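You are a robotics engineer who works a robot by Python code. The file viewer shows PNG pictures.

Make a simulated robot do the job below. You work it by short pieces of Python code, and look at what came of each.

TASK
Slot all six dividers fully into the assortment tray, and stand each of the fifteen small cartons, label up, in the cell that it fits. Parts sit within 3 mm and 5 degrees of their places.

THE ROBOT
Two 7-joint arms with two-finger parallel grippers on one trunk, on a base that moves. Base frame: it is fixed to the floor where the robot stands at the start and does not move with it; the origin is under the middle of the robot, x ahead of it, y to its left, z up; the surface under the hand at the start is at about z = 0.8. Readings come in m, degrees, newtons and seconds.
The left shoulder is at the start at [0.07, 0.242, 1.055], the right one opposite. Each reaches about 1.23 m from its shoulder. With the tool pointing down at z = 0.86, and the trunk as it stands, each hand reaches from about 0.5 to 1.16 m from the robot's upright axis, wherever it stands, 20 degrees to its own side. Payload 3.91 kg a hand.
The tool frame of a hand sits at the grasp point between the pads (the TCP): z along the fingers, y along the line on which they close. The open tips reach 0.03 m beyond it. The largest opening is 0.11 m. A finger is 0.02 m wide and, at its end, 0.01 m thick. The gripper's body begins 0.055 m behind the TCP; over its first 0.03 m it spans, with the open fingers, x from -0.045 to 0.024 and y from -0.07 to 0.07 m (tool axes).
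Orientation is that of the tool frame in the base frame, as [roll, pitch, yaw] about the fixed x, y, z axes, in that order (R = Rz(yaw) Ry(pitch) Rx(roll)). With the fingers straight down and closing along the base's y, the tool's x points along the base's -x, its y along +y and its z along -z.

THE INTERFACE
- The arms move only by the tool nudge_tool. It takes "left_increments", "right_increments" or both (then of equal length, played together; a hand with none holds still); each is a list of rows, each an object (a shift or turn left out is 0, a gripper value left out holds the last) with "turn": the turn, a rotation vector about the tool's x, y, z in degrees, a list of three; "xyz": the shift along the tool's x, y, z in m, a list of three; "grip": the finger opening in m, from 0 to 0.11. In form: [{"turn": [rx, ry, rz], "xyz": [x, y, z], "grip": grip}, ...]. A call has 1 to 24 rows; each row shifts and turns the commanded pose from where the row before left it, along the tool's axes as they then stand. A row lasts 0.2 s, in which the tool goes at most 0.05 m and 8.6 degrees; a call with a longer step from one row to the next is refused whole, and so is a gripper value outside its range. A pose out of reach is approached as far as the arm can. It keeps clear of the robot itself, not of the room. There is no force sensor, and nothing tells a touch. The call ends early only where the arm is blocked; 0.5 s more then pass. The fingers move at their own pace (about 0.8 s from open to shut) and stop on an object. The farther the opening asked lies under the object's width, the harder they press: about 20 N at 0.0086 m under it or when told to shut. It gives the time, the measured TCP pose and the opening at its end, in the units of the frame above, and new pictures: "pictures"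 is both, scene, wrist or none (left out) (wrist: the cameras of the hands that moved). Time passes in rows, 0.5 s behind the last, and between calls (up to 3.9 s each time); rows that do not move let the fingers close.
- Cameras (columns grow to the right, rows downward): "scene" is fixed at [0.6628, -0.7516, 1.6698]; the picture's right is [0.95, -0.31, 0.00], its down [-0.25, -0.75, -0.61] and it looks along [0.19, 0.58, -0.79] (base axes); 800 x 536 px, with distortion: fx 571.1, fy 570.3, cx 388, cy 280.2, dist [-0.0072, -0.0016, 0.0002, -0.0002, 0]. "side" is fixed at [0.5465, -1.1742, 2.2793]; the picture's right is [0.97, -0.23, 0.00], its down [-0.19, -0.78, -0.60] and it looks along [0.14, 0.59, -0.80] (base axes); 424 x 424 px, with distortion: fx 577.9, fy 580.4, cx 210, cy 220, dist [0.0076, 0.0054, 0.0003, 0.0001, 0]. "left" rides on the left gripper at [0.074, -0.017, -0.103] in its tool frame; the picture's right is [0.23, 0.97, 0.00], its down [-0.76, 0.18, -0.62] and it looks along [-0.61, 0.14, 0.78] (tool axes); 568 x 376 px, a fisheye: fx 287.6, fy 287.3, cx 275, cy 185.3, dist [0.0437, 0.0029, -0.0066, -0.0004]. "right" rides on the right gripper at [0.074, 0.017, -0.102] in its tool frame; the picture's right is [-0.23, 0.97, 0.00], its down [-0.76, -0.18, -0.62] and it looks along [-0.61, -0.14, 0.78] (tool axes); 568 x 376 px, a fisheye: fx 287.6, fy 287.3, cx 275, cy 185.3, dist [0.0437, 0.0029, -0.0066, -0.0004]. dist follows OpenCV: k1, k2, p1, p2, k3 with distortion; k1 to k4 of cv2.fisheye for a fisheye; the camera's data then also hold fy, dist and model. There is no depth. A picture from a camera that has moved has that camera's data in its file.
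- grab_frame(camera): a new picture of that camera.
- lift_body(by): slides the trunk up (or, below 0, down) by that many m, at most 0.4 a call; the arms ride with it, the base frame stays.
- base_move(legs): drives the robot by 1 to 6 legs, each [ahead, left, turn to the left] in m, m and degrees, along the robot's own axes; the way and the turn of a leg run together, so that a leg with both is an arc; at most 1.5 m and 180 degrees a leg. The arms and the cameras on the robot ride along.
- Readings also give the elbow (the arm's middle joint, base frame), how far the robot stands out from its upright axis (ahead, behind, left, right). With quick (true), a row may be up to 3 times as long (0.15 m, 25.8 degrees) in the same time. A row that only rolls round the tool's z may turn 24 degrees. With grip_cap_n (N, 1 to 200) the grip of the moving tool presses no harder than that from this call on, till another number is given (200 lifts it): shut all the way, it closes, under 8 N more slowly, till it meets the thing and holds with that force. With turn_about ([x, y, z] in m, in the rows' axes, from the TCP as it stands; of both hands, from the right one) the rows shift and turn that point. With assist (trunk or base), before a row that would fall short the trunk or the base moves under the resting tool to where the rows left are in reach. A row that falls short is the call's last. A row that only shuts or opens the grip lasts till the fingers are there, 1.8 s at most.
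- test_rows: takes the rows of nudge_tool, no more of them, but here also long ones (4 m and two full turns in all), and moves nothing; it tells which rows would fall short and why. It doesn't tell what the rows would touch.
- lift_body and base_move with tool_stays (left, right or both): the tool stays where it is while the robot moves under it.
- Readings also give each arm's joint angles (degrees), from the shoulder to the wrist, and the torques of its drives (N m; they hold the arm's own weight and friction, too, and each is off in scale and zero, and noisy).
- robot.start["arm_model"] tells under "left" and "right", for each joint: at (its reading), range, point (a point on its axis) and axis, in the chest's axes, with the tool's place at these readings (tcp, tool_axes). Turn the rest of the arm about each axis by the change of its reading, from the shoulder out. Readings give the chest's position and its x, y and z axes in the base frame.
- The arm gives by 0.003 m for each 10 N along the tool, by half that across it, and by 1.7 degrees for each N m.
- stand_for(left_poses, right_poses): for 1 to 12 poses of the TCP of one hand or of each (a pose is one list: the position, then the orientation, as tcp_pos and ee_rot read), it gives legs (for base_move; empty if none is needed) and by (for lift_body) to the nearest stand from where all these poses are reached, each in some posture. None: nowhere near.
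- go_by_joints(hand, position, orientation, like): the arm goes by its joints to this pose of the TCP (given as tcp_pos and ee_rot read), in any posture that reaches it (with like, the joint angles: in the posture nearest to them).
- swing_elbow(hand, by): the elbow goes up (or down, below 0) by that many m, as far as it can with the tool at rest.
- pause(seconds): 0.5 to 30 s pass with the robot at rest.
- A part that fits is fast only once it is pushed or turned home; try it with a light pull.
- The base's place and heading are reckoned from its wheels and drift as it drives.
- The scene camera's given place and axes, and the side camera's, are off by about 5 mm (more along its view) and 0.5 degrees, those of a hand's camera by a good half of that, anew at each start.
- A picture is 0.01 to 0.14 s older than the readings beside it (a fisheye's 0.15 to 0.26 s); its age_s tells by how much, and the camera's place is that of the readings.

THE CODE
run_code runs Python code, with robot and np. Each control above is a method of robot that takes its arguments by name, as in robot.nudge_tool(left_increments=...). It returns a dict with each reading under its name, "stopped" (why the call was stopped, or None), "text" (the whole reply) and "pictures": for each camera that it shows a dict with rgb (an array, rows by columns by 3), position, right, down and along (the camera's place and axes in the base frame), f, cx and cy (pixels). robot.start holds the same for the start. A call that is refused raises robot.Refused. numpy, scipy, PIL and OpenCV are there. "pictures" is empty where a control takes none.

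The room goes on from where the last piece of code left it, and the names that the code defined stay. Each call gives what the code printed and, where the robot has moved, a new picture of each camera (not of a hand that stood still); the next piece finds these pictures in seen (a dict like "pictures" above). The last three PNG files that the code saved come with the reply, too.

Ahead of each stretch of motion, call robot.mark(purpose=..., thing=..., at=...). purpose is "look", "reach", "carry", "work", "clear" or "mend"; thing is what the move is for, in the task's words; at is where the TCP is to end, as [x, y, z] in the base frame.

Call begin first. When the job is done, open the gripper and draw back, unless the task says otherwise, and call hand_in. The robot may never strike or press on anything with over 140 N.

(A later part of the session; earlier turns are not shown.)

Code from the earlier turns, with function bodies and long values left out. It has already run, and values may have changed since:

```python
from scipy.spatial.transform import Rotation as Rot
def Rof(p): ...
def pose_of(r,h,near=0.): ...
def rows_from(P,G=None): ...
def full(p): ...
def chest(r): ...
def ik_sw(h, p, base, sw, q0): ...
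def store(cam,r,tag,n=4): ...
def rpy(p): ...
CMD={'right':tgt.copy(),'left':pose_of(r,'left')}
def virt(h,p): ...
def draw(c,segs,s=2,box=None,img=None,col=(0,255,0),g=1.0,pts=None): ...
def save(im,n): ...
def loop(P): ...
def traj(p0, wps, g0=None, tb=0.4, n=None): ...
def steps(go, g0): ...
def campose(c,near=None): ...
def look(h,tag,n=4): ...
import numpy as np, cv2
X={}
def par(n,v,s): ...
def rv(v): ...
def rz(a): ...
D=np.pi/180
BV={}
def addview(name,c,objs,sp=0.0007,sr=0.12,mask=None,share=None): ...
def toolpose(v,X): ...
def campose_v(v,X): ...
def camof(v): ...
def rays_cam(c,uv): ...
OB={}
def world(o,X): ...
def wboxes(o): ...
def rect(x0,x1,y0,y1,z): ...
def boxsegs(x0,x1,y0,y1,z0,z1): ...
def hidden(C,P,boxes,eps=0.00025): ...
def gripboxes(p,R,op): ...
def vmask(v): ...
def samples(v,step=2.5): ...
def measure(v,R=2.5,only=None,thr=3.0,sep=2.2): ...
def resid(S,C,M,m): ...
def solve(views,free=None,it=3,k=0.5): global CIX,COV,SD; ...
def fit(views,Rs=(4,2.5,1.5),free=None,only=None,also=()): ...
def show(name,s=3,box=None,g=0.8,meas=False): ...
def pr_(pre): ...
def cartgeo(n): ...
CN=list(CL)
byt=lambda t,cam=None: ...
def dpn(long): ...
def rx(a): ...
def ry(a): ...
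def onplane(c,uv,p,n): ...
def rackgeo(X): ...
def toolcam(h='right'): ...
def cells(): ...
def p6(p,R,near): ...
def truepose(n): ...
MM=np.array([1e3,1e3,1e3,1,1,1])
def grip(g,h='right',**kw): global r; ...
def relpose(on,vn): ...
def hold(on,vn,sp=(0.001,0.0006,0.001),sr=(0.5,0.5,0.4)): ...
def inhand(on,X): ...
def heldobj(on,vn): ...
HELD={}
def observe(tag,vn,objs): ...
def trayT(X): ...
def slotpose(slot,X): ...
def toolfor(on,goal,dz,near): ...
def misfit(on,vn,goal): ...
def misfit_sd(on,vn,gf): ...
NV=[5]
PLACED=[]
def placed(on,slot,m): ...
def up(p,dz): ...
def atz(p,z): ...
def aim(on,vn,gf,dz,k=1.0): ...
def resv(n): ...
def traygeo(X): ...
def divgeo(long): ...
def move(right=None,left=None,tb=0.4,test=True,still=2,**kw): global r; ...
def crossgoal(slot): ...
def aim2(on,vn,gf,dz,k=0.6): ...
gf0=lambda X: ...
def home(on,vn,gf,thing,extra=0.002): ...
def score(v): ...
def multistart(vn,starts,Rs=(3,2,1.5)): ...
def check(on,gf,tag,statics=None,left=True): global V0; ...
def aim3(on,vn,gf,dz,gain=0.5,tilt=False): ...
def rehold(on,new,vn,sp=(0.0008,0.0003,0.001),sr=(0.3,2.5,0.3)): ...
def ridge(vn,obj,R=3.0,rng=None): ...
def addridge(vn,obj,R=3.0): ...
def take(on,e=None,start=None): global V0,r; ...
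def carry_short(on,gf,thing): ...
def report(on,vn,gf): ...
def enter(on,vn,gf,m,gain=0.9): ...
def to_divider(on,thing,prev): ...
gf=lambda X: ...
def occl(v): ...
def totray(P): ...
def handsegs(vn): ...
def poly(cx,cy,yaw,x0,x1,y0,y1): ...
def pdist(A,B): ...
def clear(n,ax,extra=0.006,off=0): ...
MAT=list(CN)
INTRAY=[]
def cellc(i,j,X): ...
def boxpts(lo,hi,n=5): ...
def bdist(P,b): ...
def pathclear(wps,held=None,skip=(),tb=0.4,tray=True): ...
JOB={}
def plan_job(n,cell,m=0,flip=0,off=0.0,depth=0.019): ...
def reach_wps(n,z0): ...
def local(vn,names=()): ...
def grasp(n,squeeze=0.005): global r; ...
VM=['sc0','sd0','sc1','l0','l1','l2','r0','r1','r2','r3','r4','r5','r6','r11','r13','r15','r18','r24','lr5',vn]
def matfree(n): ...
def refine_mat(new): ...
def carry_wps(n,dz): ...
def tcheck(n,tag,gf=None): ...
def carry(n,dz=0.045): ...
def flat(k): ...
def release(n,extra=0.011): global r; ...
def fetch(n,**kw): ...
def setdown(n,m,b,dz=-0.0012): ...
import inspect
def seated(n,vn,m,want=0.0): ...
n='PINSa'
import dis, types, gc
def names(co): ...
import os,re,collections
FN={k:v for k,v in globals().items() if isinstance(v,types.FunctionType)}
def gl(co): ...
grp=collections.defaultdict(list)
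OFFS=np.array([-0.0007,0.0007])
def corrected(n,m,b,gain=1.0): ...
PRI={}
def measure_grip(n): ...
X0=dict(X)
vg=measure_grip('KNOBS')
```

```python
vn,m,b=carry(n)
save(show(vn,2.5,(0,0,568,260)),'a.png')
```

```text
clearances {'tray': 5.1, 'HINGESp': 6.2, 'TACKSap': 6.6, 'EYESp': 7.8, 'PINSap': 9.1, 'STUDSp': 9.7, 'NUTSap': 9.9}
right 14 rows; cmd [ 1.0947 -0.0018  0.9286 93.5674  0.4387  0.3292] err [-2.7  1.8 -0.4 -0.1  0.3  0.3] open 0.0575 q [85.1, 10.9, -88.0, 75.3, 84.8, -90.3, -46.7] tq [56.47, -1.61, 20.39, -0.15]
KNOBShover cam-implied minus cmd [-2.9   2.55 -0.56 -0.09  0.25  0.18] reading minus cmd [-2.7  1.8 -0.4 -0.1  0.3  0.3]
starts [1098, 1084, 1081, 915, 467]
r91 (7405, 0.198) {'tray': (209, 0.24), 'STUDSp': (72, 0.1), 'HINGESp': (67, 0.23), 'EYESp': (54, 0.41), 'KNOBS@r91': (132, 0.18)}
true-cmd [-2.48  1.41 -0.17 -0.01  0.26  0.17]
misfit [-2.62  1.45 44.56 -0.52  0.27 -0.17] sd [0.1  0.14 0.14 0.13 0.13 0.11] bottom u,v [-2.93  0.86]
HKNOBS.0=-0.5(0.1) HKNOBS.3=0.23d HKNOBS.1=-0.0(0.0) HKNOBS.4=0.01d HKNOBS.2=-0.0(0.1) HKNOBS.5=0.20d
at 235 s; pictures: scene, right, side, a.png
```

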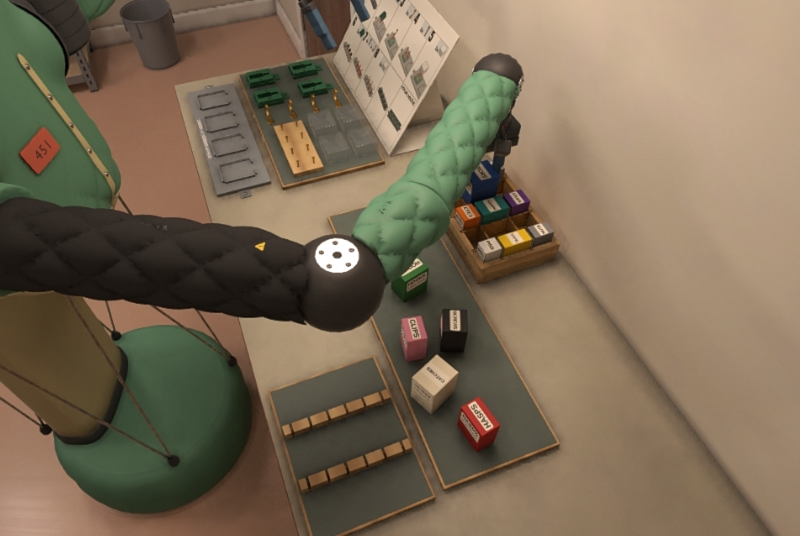

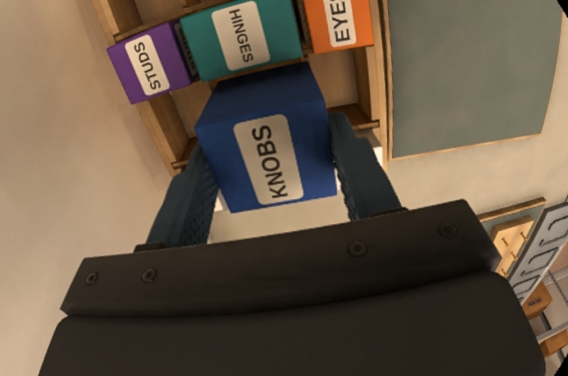

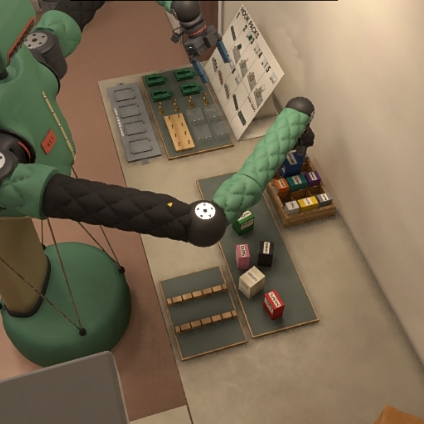

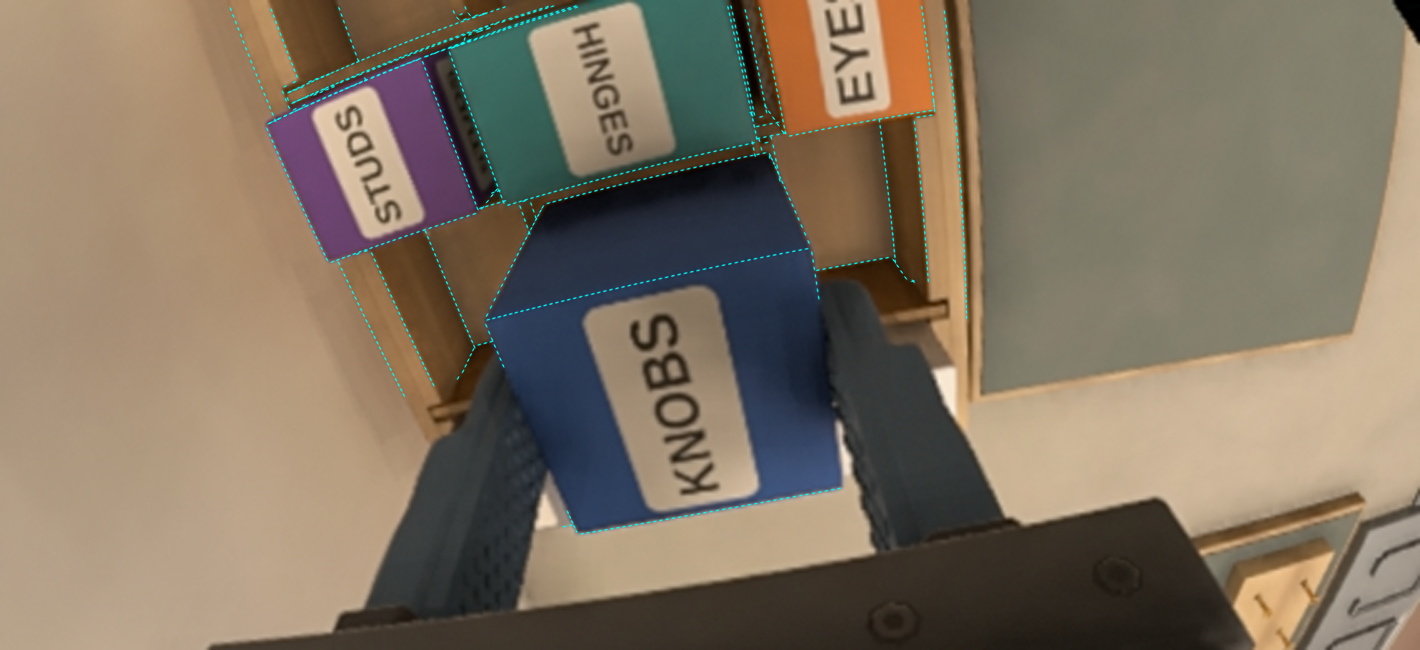

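```python
OFFS=np.array([-0.0014,0.0008])
def setdown(n,m,b,dz=-0.0012,still=1):
    a=corrected(n,m,b); big=np.abs(a-CMD['right'])[:2].max()
    wp=([dict(p=up(a,-0.0005),t=0.2 if big<0.0018 else 0.35)] if big>0.0005 else [])+[dict(p=up(a,0.037-m[2]*1e-3),v=0.03)]
    move(right=wp+[dict(p=up(a,dz+0.004-m[2]*1e-3),v=0.07),dict(p=up(a,dz-m[2]*1e-3),v=0.03)],tb=0.2,still=still)
    return tcheck(n,n+'down')
vn,m,b=setdown(n,m,b,dz=-0.0010)
if seated(n,vn,m): vn=release(n)
save(show(vn,2.5,(0,0,568,260)),'a.png')
```

```text
right 8 rows; cmd [ 1.0972 -0.0022  0.8831 93.5674  0.4387  0.3292] err [-1.9  1.4  2.2 -0.1 -0.  -0. ] open 0.0575 q [83.2, 10.5, -89.6, 74.1, 83.5, -87.5, -47.4] tq [52.83, -2.71, 18.26, 0.05]
KNOBSdown cam-implied minus cmd [-3.87  0.46  1.23 -0.02 -0.1   0.15] reading minus cmd [-1.9  1.4  2.2 -0.1 -0.  -0. ]
starts [1138, 1107, 994, 875, 463]
r92 (7069, 0.211) {'tray': (217, 0.27), 'L2p': (40, 0.92), 'STUDSp': (99, 0.08), 'HINGESp': (121, 0.22), 'TACKSap': (51, 0.36), 'EYESp': (88, 0.26), 'KNOBS@r92': (122, 0.45)}
true-cmd [-2.25  1.23  1.47 -0.05  0.1   0.26]
misfit [-0.02  0.52  0.83 -0.42  0.03 -0.12] sd [0.05 0.07 0.1  0.09 0.11 0.09] bottom u,v [-0.06  0.05]
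HKNOBS.0=-0.4(0.1) HKNOBS.3=0.30d HKNOBS.1=0.1(0.0) HKNOBS.4=-0.17d HKNOBS.2=-0.2(0.1) HKNOBS.5=0.11d
seated True
KNOBSreleased cam-implied minus cmd [-2.44  1.59  0.21 -0.01  0.2  -0.06] reading minus cmd [-2.6 -0.7 -0.3 -0.1  0.2  0.1]
starts [1384, 1383, 1156, 986, 613]
r93 (5996, 0.207) {'tray': (181, 0.33), 'L2p': (46, 0.78), 'STUDSp': (100, 0.15), 'HINGESp': (124, 0.21), 'TACKSap': (54, 0.32), 'EYESp': (90, 0.28), 'KNOBSp': (174, 0.21)}
true-cmd [-1.77  1.08 -0.8  -0.01  0.12  0.05]
KNOBSp.0=-0.2(0.1) KNOBSp.1=0.2(0.1) KNOBSp.2=0.7(0.1) KNOBSp.3=0.27d KNOBSp.4=0.00d KNOBSp.5=-0.07d
at 238 s; pictures: scene, right, side, a.png
```

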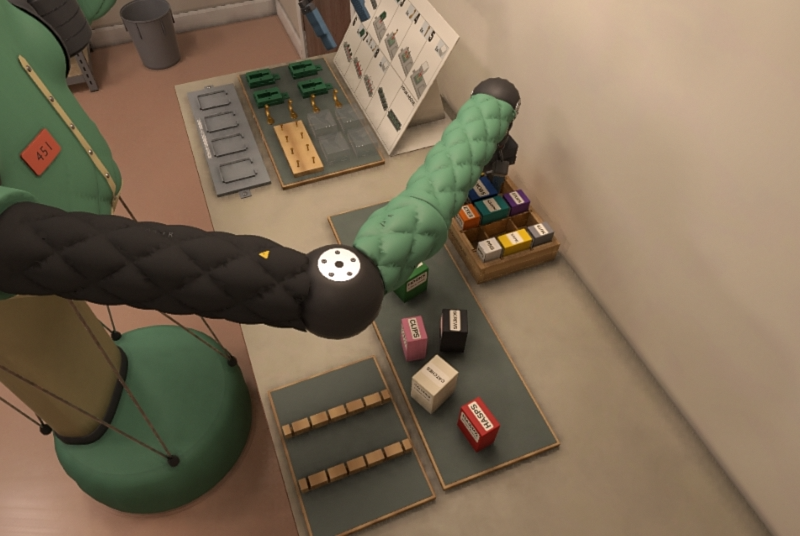

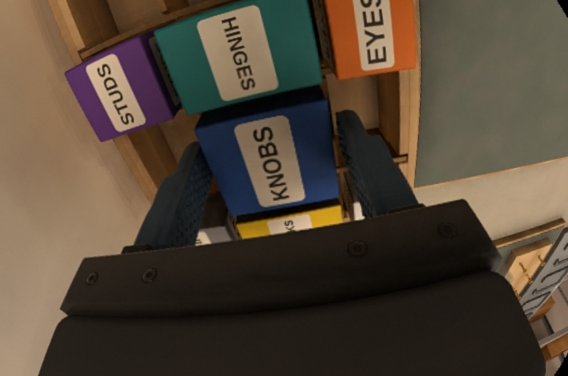

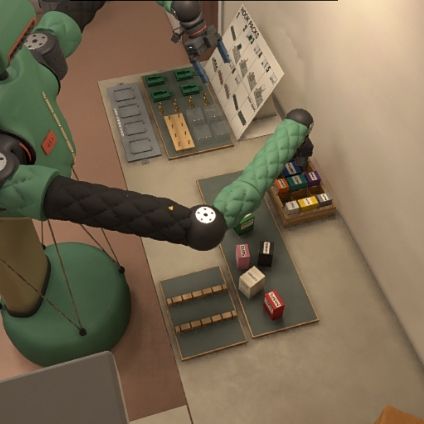

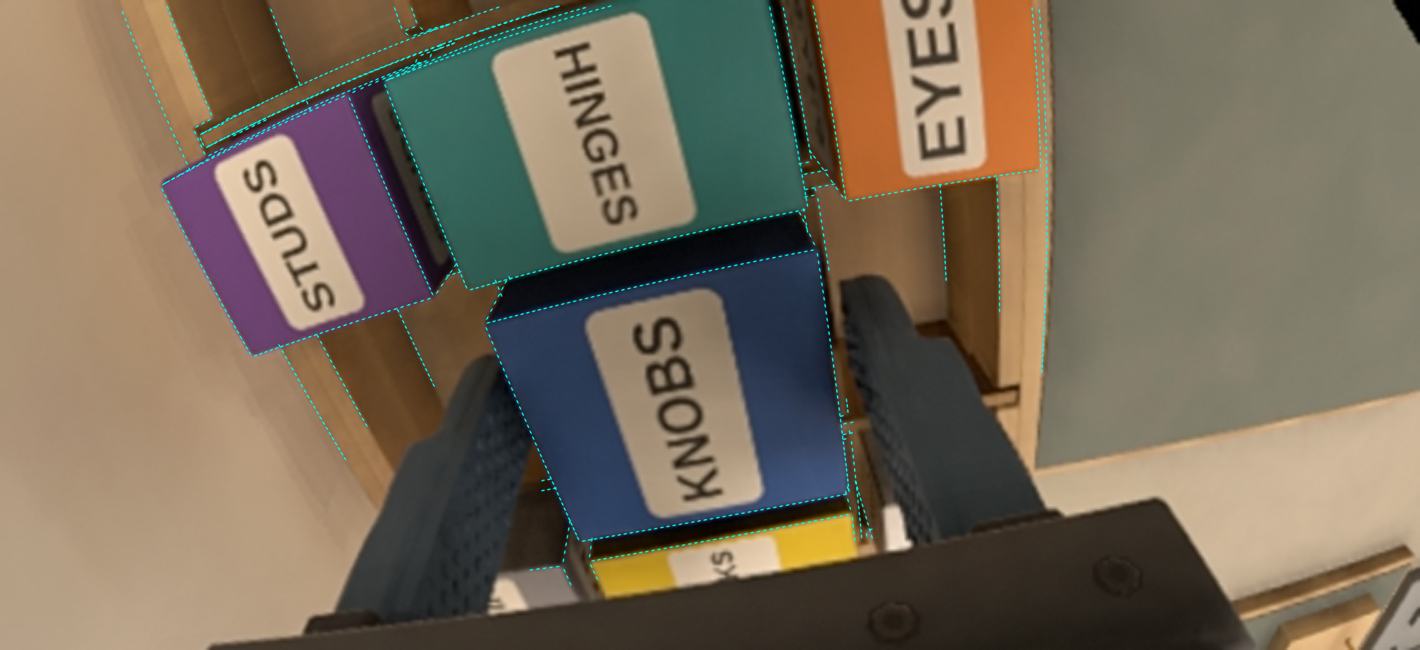

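```python
OFFS=np.array([-0.0017,0.0010])
def carry_wps(n,dz):
    J=JOB[n]; p=CMD['right'].copy(); tg=toolfor(n,J['gf'](X),dz,J['psi']); g=tg-np.array([*OFFS,0,0,0,0])
    zc=p[2]+0.065+0.02; d=g[:2]-p[:2]; d/=np.linalg.norm(d)
    a=atz(p,zc); a[:2]+=d*0.012; b=atz(g,zc); b[:2]-=d*0.016
    return [dict(p=atz(p,zc-0.012),v=0.15),dict(p=a,v=0.12),dict(p=b,v=0.2),dict(p=atz(g,zc-0.013),v=0.1),dict(p=g,v=0.08)],tg
n='CATCHES'; vg=fetch(n,m=1)
vn,m,b=carry(n)
save(show(vn,2.5,(0,0,568,260)),'a.png')
```

```text
clearances {'KNOBSp': 3.2, 'tray': 4.6, 'CATCHES': 6.8}
right 16 rows; cmd [  0.8586  -0.3696   0.8867 117.0136   0.       0.    ] err [-1.3  0.7  1.4  0.3  0.2  0.1] open 0.0717 q [82.5, 54.9, -90.0, 106.6, 83.7, -85.2, -82.9] tq [41.13, 1.04, 20.03, 0.22]
CATCHES width 0.0575 opening 0.0578 None
gripCATCHES cam-implied minus cmd [-1.61 -0.02  0.43  0.34  0.2   0.14] reading minus cmd [-1.5  1.7 -0.1  0.3  0.3  0.1]
in hand [ 1.6803 -0.694  11.646 ] [-179.7927    0.2772  -89.755 ]
(502, 0.322) {'SCREWS': (48, 0.21), 'HASPS': (41, 0.18), 'tray': (87, 0.28), 'TACKSbp': (31, 0.45), 'PINSbp': (35, 0.51), 'CATCHES@r94': (176, 0.34)}
HCATCHES.0=0.4(0.1) HCATCHES.3=-0.06d HCATCHES.1=0.1(0.1) HCATCHES.4=-0.20d HCATCHES.2=-0.9(0.1) HCATCHES.5=0.02d
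true-cmd [-1.35  1.24  0.62  0.25  0.27  0.2 ]
in hand [ 2.1044  0.1399 10.7098]
clearances {'tray': 5.1, 'TACKSbp': 5.4, 'NUTSbp': 7.4, 'HINGESp': 8.0, 'PINSbp': 8.2, 'STUDSp': 9.9, 'EYESp': 10.6}
right 17 rows; cmd [ 1.1027 -0.1005  0.9289 93.5495  0.2183  0.1951] err [-1.3  2.5  0.4  0.5  0.3  0.1] open 0.0578 q [85.3, 17.2, -88.0, 74.9, 85.3, -89.6, -53.8] tq [56.5, -1.09, 20.26, -0.34]
CATCHEShover cam-implied minus cmd [-2.14  1.75  1.55  0.39  0.47  0.09] reading minus cmd [-1.3  2.5  0.4  0.5  0.3  0.1]
starts [1577, 1575, 1530, 1508, 788]
r95 (6182, 0.226) {'tray': (209, 0.23), 'L2p': (40, 0.33), 'NUTSbp': (78, 0.23), 'TACKSbp': (118, 0.43), 'HINGESp': (33, 0.3), 'PINSbp': (61, 0.17), 'KNOBSp': (44, 0.24), 'CATCHES@r95': (139, 0.45)}
true-cmd [-1.14  2.29  0.36  0.45  0.4   0.05]
misfit [ 0.57  1.24 45.42 -0.05  0.39  0.4 ] sd [0.09 0.11 0.12 0.1  0.12 0.12] bottom u,v [0.13 1.19]
HCATCHES.0=0.4(0.1) HCATCHES.3=-0.05d HCATCHES.1=0.1(0.0) HCATCHES.4=-0.19d HCATCHES.2=-1.0(0.1) HCATCHES.5=0.07d
at 247 s; pictures: scene, right, side, g.png, a.png
```

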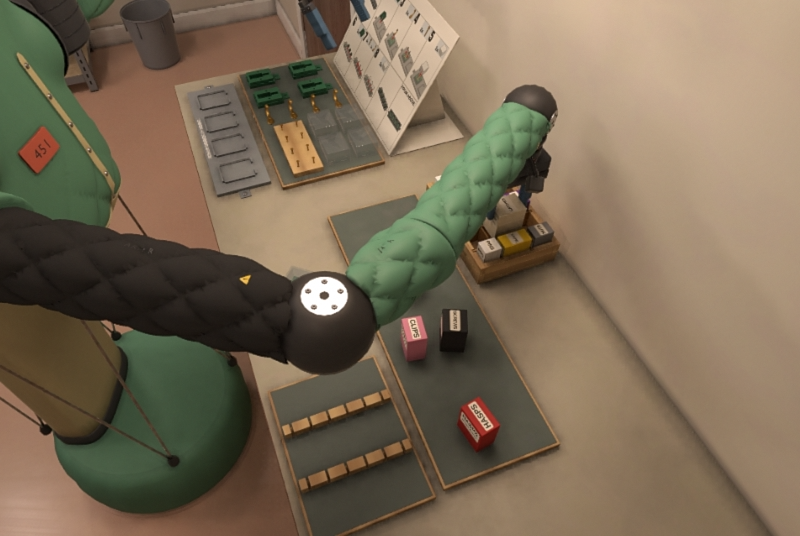

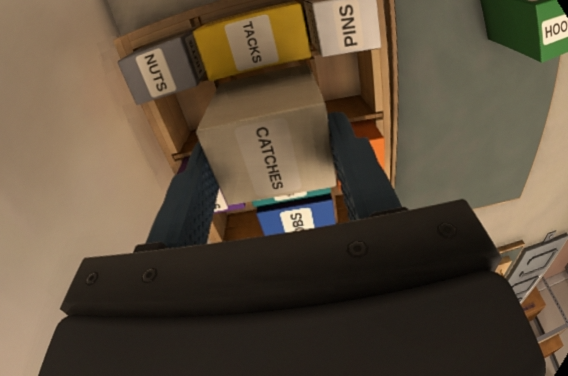

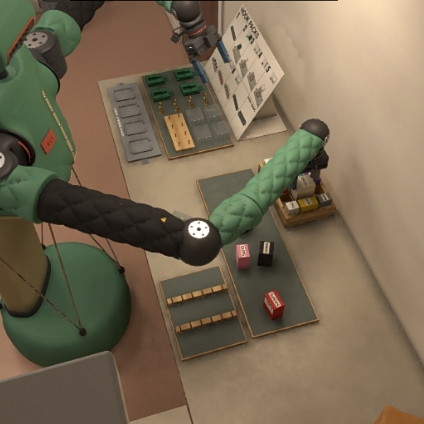

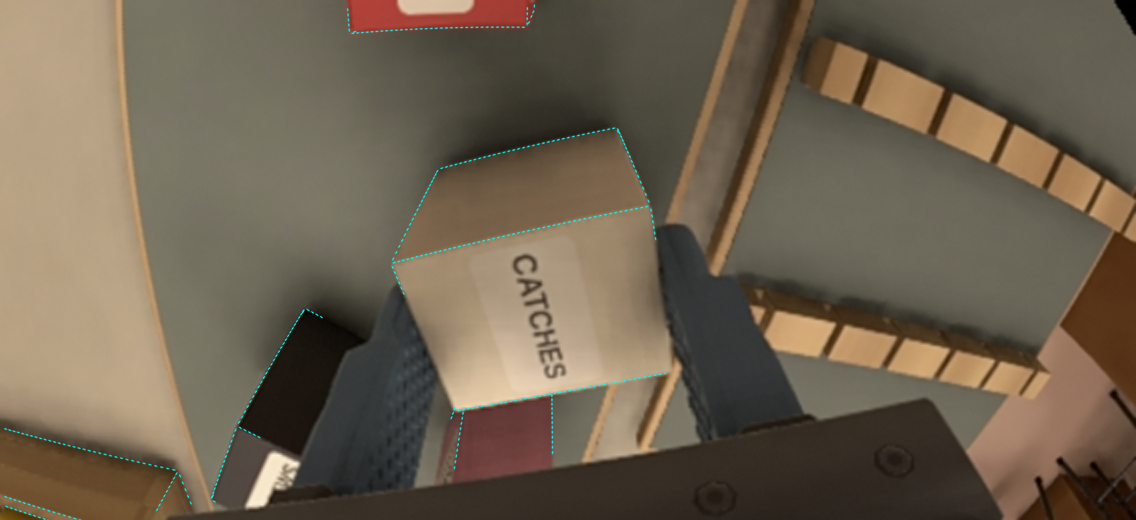

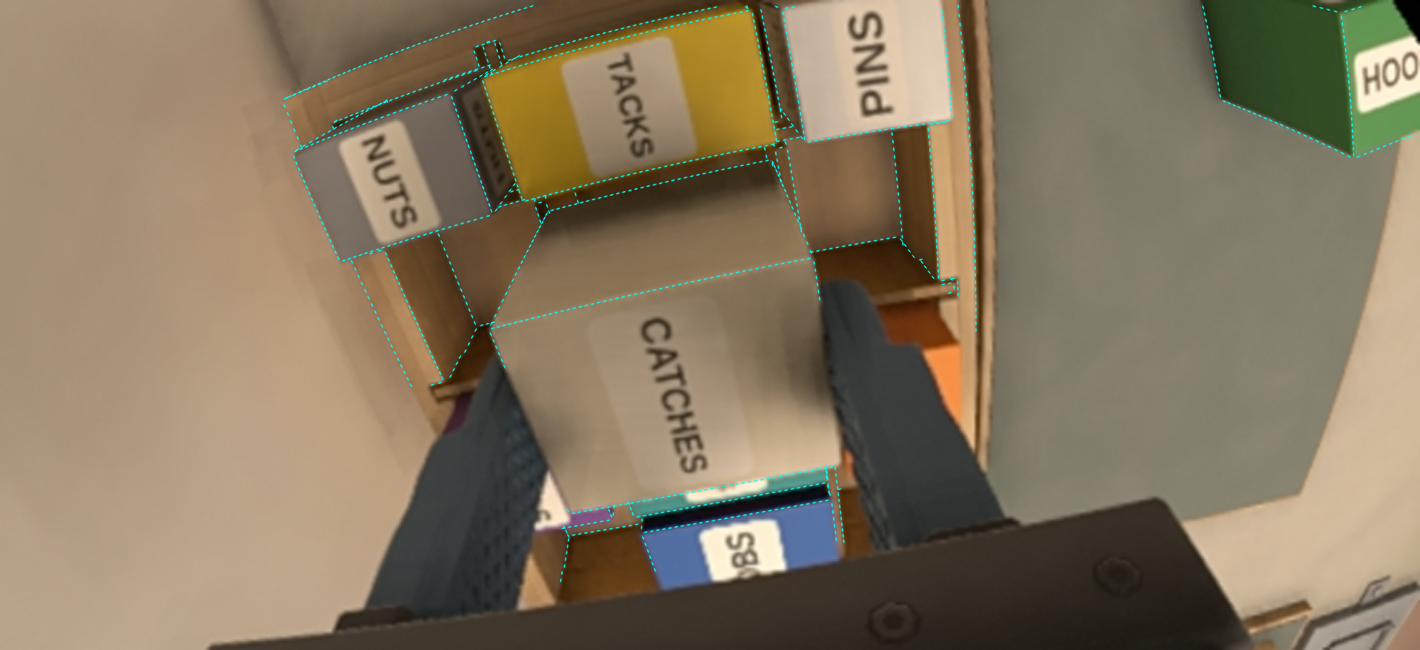

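```python
vn,m,b=setdown(n,m,b,dz=-0.0008)
if seated(n,vn,m): vn=release(n)
save(show(vn,2.5,(0,0,568,260)),'a.png')
```

```text
right 7 rows; cmd [ 1.1029 -0.1011  0.8827 93.232   0.2183  0.1951] err [-1.6  1.3  2.6 -0.  -0.   0.2] open 0.0578 q [83.2, 17.1, -89.5, 74.3, 83.6, -86.8, -53.5] tq [51.77, -2.06, 17.4, 0.44]
CATCHESdown cam-implied minus cmd [-2.95  0.44  2.24  0.05 -0.05  0.23] reading minus cmd [-1.6  1.3  2.6 -0.  -0.   0.2]
starts [1629, 1618, 1239, 1023, 711]
r96 (6122, 0.264) {'tray': (185, 0.28), 'L2p': (39, 0.34), 'NUTSbp': (113, 0.3), 'TACKSbp': (169, 0.45), 'HINGESp': (56, 0.54), 'PINSbp': (125, 0.44), 'CATCHES@r96': (115, 0.36)}
true-cmd [-1.65  1.06  2.41  0.16  0.05  0.29]
misfit [ 0.14 -0.74  1.36 -0.11  0.01 -0.17] sd [0.05 0.06 0.09 0.1  0.11 0.1 ] bottom u,v [ 0.13 -0.87]
HCATCHES.0=0.5(0.1) HCATCHES.3=-0.02d HCATCHES.1=0.2(0.0) HCATCHES.4=-0.37d HCATCHES.2=-1.1(0.1) HCATCHES.5=0.03d
seated True
CATCHESreleased cam-implied minus cmd [-2.31  1.38 -0.16  0.16  0.19  0.26] reading minus cmd [-1.8  1.2  0.2 -0.   0.1  0.2]
starts [1703, 1702, 1018, 749, 665]
r97 (5604, 0.282) {'tray': (146, 0.27), 'L2p': (47, 0.21), 'NUTSbp': (122, 0.25), 'TACKSbp': (172, 0.48), 'HINGESp': (58, 0.33), 'PINSbp': (100, 0.45), 'CATCHESp': (163, 0.3)}
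true-cmd [-1.08  1.03 -0.92  0.13  0.12  0.22]
CATCHESp.0=0.3(0.1) CATCHESp.1=-0.9(0.1) CATCHESp.2=1.1(0.1) CATCHESp.3=0.31d CATCHESp.4=-0.03d CATCHESp.5=-0.37d
at 249 s; pictures: scene, right, side, a.png
```

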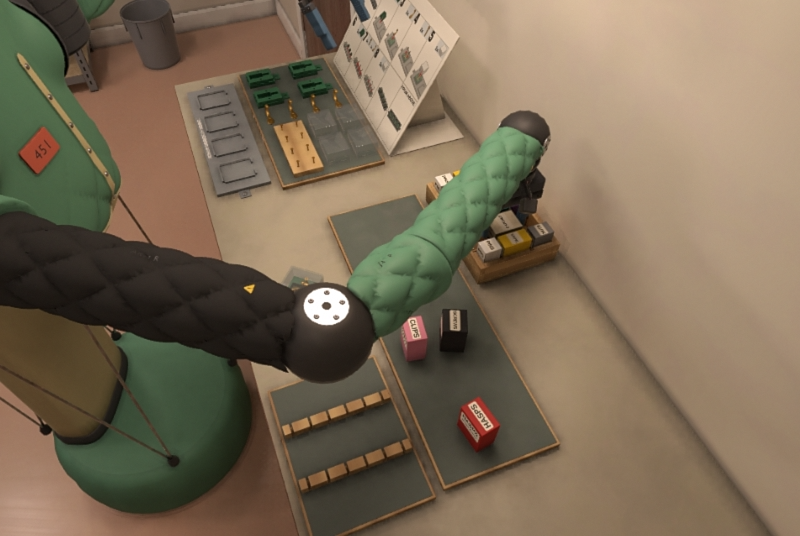

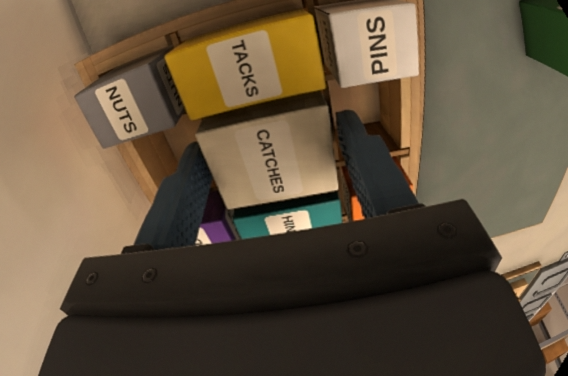

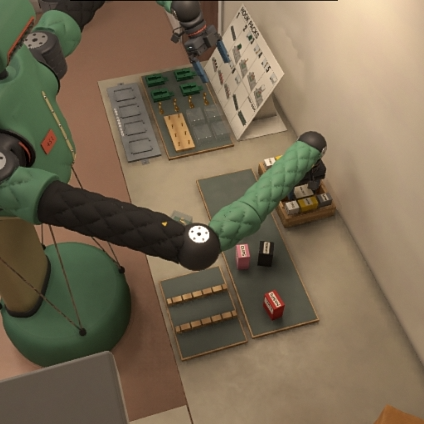

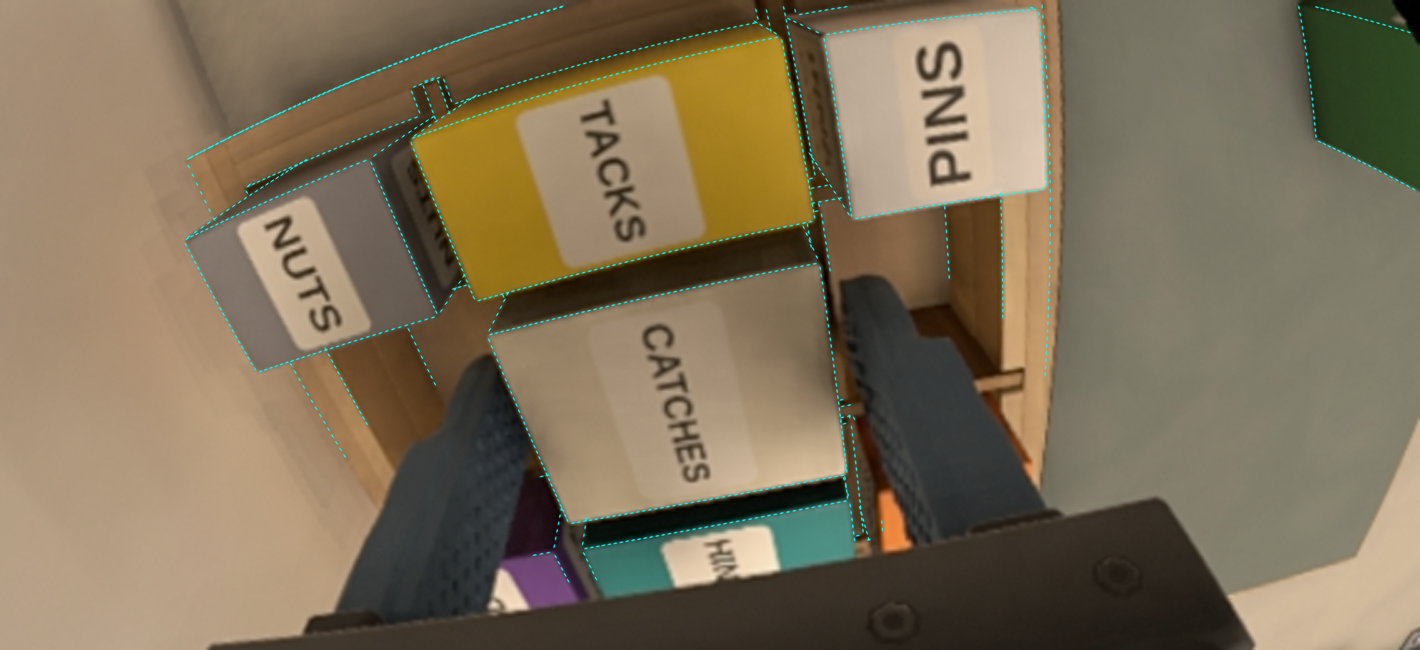

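```python
print({k:[round(X[k+'.%d'%i]*1e3,1) for i in range(3)] for k in INTRAY})
OFFS=np.array([-0.0007,0.0011]); grasp.__defaults__=(0.006,)
n='SCREWS'; vg=fetch(n,off=-0.009,depth=0.0095)
```

```text
{'NUTSbp': [np.float64(0.8), np.float64(-0.1), np.float64(0.8)], 'STUDSp': [np.float64(0.4), np.float64(0.2), np.float64(0.2)], 'NUTSap': [np.float64(0.6), np.float64(-0.3), np.float64(-0.1)], 'TACKSbp': [np.float64(-0.3), np.float64(-1.1), np.float64(0.7)], 'HINGESp': [np.float64(0.3), np.float64(0.0), np.float64(0.7)], 'TACKSap': [np.float64(-0.2), np.float64(-0.3), np.float64(0.7)], 'PINSbp': [np.float64(0.1), np.float64(-0.3), np.float64(0.7)], 'EYESp': [np.float64(0.5), np.float64(-0.2), np.float64(0.6)], 'PINSap': [np.float64(0.1), np.float64(-0.6), np.float64(0.6)], 'KNOBSp': [np.float64(-0.1), np.float64(0.2), np.float64(0.6)], 'CATCHESp': [np.float64(0.3), np.float64(-0.9), np.float64(1.1)]}
clearances {'CATCHESp': 3.9, 'tray': 4.4, 'SCREWS': 6.5}
right 21 rows; cmd [  0.918   -0.2811   0.8962 -21.3054   0.       0.    ] err [-0.8  0.3  1.3  0.6  0.1  0.1] open 0.0591 q [80.6, 44.6, -86.1, 102.5, 82.7, -88.5, 60.9] tq [46.1, 1.84, 20.4, 1.07]
SCREWS width 0.0451 opening 0.0455 None
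gripSCREWS cam-implied minus cmd [0.04 0.49 0.25 0.15 0.07 0.07] reading minus cmd [-0.8  0.1  0.9  0.1  0.1  0.2]
in hand [-10.0497  -0.2749  20.8038] [ 179.8842   -0.041  -179.8716]
(788, 0.285) {'HOOKS': (89, 0.51), 'CLIPS': (144, 0.24), 'HASPS': (96, 0.19), 'tray': (160, 0.27), 'NUTSbp': (27, 0.43), 'TACKSbp': (48, 0.33), 'PINSbp': (67, 0.52), 'CATCHESp': (33, 0.41), 'SCREWS@r98': (105, 0.19)}
HSCREWS.0=0.1(0.2) HSCREWS.3=0.02d HSCREWS.1=-0.1(0.1) HSCREWS.4=-0.49d HSCREWS.2=0.1(0.2) HSCREWS.5=0.34d
true-cmd [-0.92  0.58  0.29  0.13  0.12 -0.04]
in hand [-9.9439 -0.0819 20.8917]
at 255 s; pictures: scene, right, side, g.png
```

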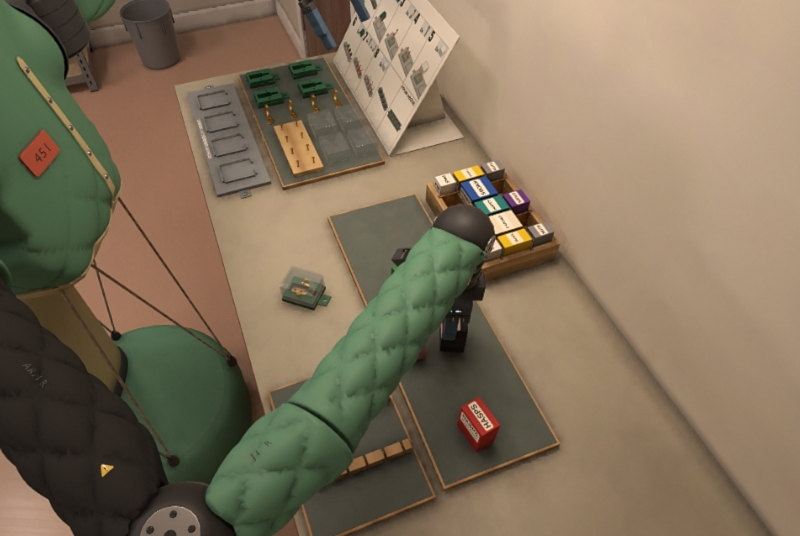

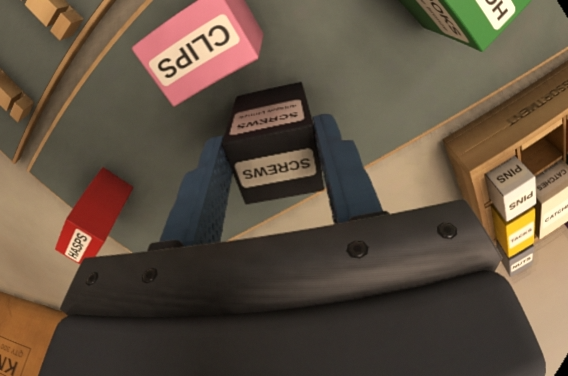

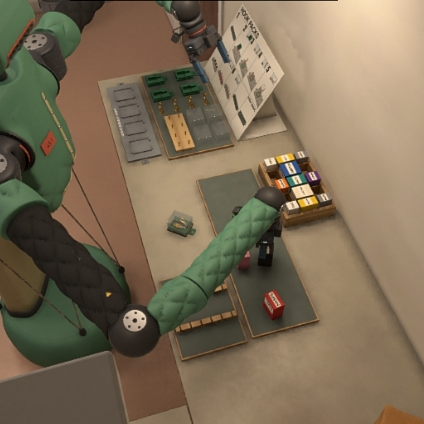

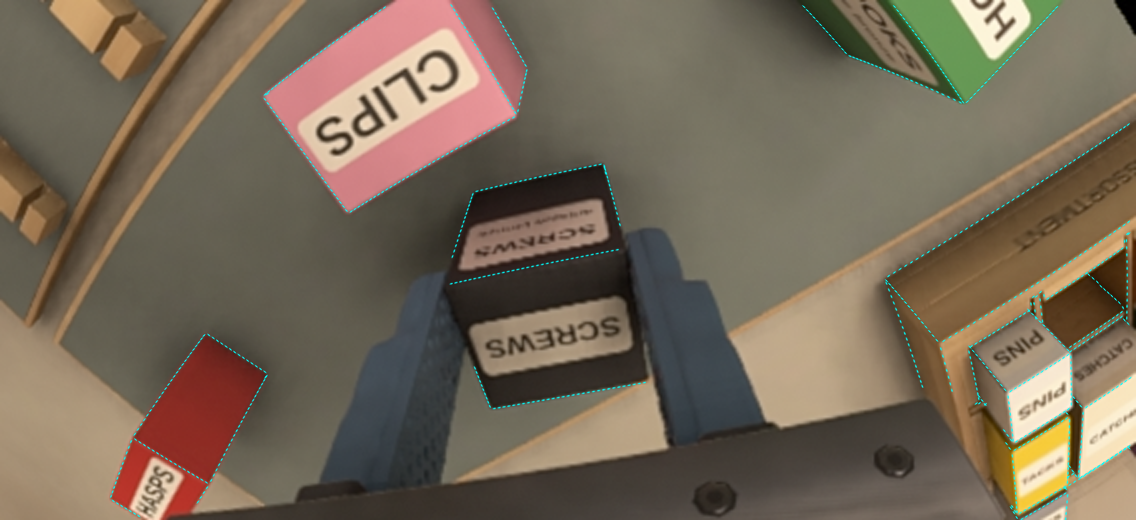

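```python
vn,m,b=carry(n)
save(show(vn,2.5,(0,0,568,260)),'a.png')
```

```text
clearances {'NUTSbp': 4.6, 'tray': 5.1, 'CATCHESp': 5.3, 'TACKSbp': 7.8, 'STUDSp': 8.1, 'HINGESp': 10.7, 'wall': 13.4}
right 15 rows; cmd [ 1.1479 -0.0998  0.9391  3.8634  0.0257  0.4573] err [-2.1 -0.4  0.8 -0.1 -0.1  0.4] open 0.0455 q [85.7, 12.8, -86.4, 65.4, 85.1, -90.9, 31.0] tq [58.73, -2.14, 18.51, 0.35]
SCREWShover cam-implied minus cmd [-1.81  0.7   0.25  0.01 -0.06  0.34] reading minus cmd [-2.1 -0.4  0.8 -0.1 -0.1  0.4]
starts [1865, 1865, 1855, 1232, 953]
r99 (6248, 0.281) {'tray': (97, 0.21), 'S1p': (63, 0.12), 'NUTSbp': (27, 0.27), 'STUDSp': (52, 0.3), 'NUTSap': (72, 0.43), 'TACKSbp': (62, 0.55), 'HINGESp': (82, 0.26), 'TACKSap': (59, 0.28), 'KNOBSp': (83, 0.19), 'CATCHESp': (69, 0.09), 'SCREWS@r99': (58, 0.26)}
true-cmd [-1.41  0.97 -0.1   0.06 -0.02  0.32]
misfit [-0.63 -0.15 44.62 -0.02  0.47 -0.08] sd [0.16 0.1  0.2  0.17 0.14 0.18] bottom u,v [-1.16 -0.17]
HSCREWS.0=-0.1(0.2) HSCREWS.3=0.01d HSCREWS.1=-0.2(0.1) HSCREWS.4=-0.35d HSCREWS.2=0.3(0.2) HSCREWS.5=0.48d
at 258 s; pictures: scene, right, side, a.png
```

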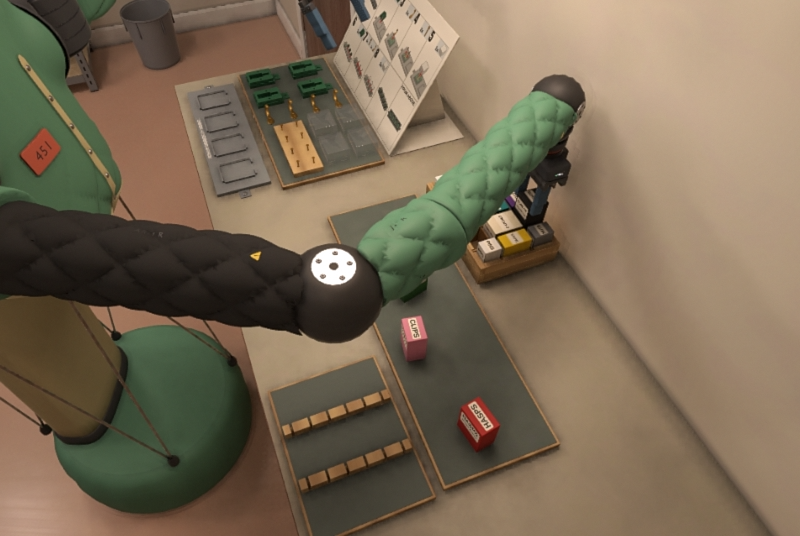

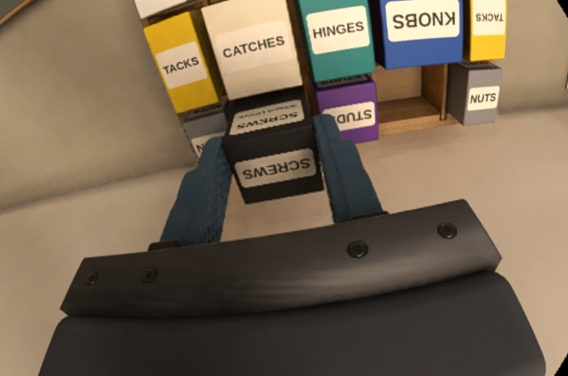

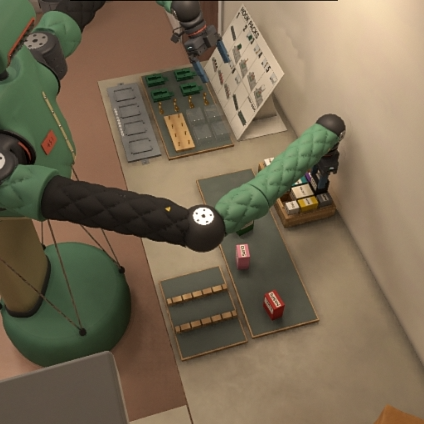

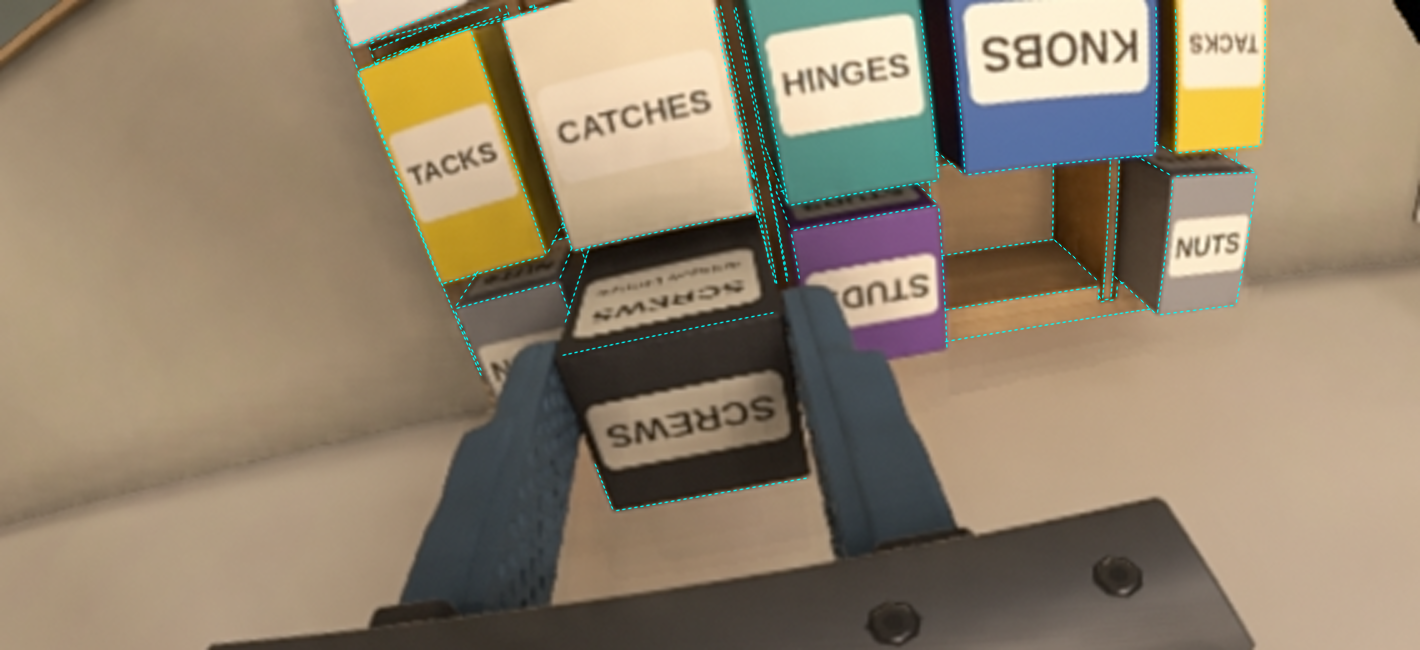

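```python
def slip(n,box):
    a,b_=[cv2.cvtColor(BV[v]['c']['rgb'].astype(np.float32),cv2.COLOR_RGB2GRAY)[box[1]:box[3],box[0]:box[2]] for v in (JOB[n]['views'][0],JOB[n]['views'][-1])]
    cc,Wm=cv2.findTransformECC(a,b_,np.eye(2,3,dtype=np.float32),cv2.MOTION_TRANSLATION); return round(cc,3),np.round(Wm[:,2],2)
print('side label shift px',slip(n,(235,102,300,130)),'top label',slip(n,(240,150,312,188)))
def slidedown(n,m,b,zt=0.9070):
    dz=zt-(CMD['right'][2]-m[2]*1e-3); print('dz',dz)
    vn,m,b=setdown(n,m,b,dz=dz)
    return vn,m,b,dz*1e3
vn,m,b,want=slidedown(n,m,b)
print('side label shift px',slip(n,(235,115,300,130)),'top label',slip(n,(240,150,312,188)))
if seated(n,vn,m,want=want): vn=release(n)
save(show(vn,2.5,(0,0,568,260)),'a.png')
```

```text
side label shift px (0.975, array([ 0.23, -0.08], dtype=float32)) top label (0.975, array([-0.2 , -0.12], dtype=float32))
dz 0.012468212633816034
right 6 rows; cmd [ 1.1487 -0.0997  0.907   3.8634  0.0257  0.4573] err [-1.5  1.8  0.3 -0.1 -0.   0.4] open 0.0455 q [83.8, 12.4, -86.7, 64.7, 83.8, -89.4, 30.7] tq [58.97, -1.73, 18.39, 0.52]
SCREWSdown cam-implied minus cmd [-1.83  1.16  0.38 -0.02 -0.12  0.44] reading minus cmd [-1.5  1.8  0.3 -0.1 -0.   0.4]
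starts [2104, 2072, 1163, 853, 647]
r100 (6592, 0.276) {'tray': (108, 0.25), 'S1p': (72, 0.25), 'NUTSbp': (30, 0.25), 'STUDSp': (60, 0.4), 'NUTSap': (85, 0.32), 'TACKSbp': (105, 0.31), 'HINGESp': (98, 0.34), 'TACKSap': (71, 0.14), 'PINSbp': (29, 0.41), 'KNOBSp': (100, 0.19), 'CATCHESp': (110, 0.2), 'SCREWS@r100': (66, 0.3)}
true-cmd [-1.47  2.43  2.8   0.06  0.01  0.39]
misfit [ 0.27  1.42 15.29  0.02  0.58 -0.08] sd [0.13 0.09 0.17 0.17 0.12 0.17] bottom u,v [-0.39  1.45]
HSCREWS.0=-0.2(0.1) HSCREWS.3=0.00d HSCREWS.1=-0.2(0.1) HSCREWS.4=-0.30d HSCREWS.2=0.4(0.2) HSCREWS.5=0.48d
side label shift px (0.867, array([-0.05,  0.34], dtype=float32)) top label (0.98, array([-0.22, -0.14], dtype=float32))
seated True
SCREWSreleased cam-implied minus cmd [-3.22  2.07  0.33  0.25 -0.15  0.25] reading minus cmd [-1.8  1.1 -1.2  0.3 -0.1  0.2]
starts [2218, 2218, 1543, 1443, 1136]
r101 (5954, 0.267) {'tray': (112, 0.29), 'S1p': (71, 0.23), 'NUTSbp': (31, 0.3), 'STUDSp': (40, 0.25), 'NUTSap': (83, 0.28), 'TACKSbp': (110, 0.29), 'HINGESp': (102, 0.35), 'TACKSap': (73, 0.2), 'PINSbp': (28, 0.21), 'KNOBSp': (103, 0.14), 'CATCHESp': (84, 0.12), 'SCREWSp': (80, 0.13)}
true-cmd [-1.94  1.6   0.69  0.35 -0.15  0.17]
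SCREWSp.0=0.8(0.2) SCREWSp.1=-0.4(0.2) SCREWSp.2=-0.2(0.4) SCREWSp.3=-0.01d SCREWSp.4=0.03d SCREWSp.5=0.90d
at 261 s; pictures: scene, right, side, a.png
```

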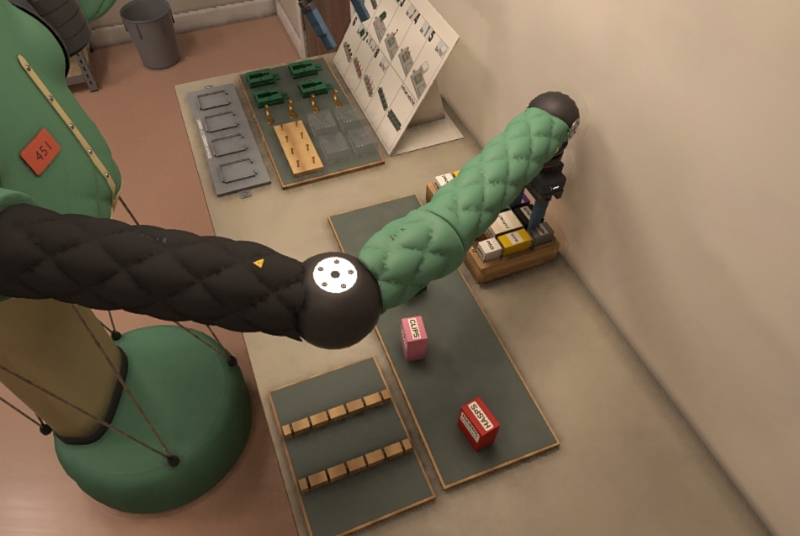

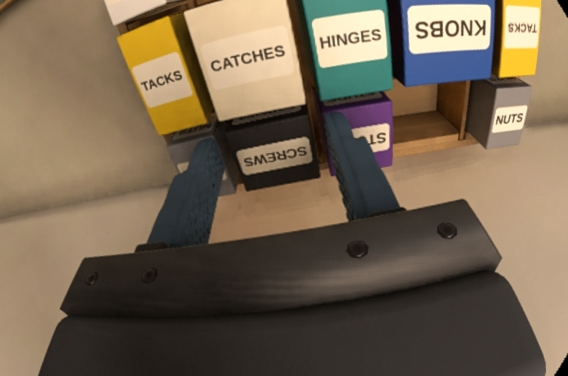

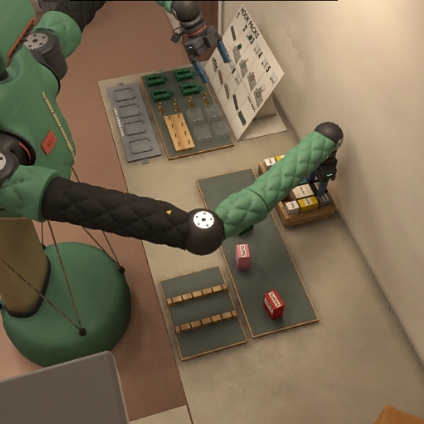

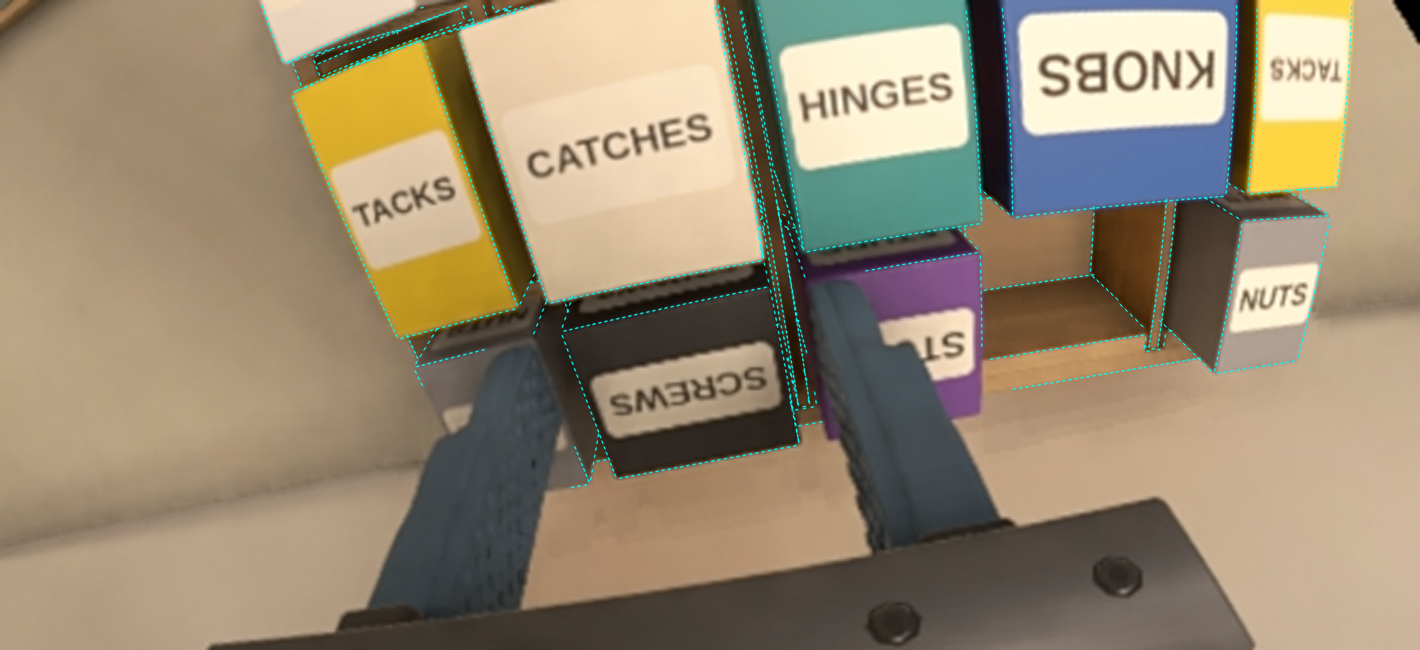

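```python
OFFS=np.array([-0.0012,0.0013])
n='HOOKS'; vg=fetch(n,off=-0.009,flip=-1,depth=0.0095)
vn,m,b=carry(n)
print('side label shift px',slip(n,(235,112,300,130)),'top label',slip(n,(240,150,312,188)))
save(show(vn,2.5,(0,0,568,260)),'a.png')
```

```text
clearances {'NUTSbp': 2.9, 'STUDSp': 3.4, 'SCREWSp': 6.3, 'HOOKS': 6.4, 'HINGESp': 8.8, 'TACKSbp': 9.8, 'CATCHESp': 10.2, 'wall': 12.5}
Traceback (most recent call last):
  File "code115", line 2, in <module>
    n='HOOKS'; vg=fetch(n,off=-0.009,flip=-1,depth=0.0095)
                  ~~~~~^^^^^^^^^^^^^^^^^^^^^^^^^^^^^^^^^^^
  File "code78", line 18, in fetch
    if min([v for k,v in cl.items() if k not in('tray',last)]+[9])<4: raise RuntimeError('path too close')
                                                                      ^^^^^^^^^^^^^^^^^^^^^^^^^^^^^^^^^^^^
RuntimeError: path too close
at 261 s; pictures: none, as the robot has not moved
```

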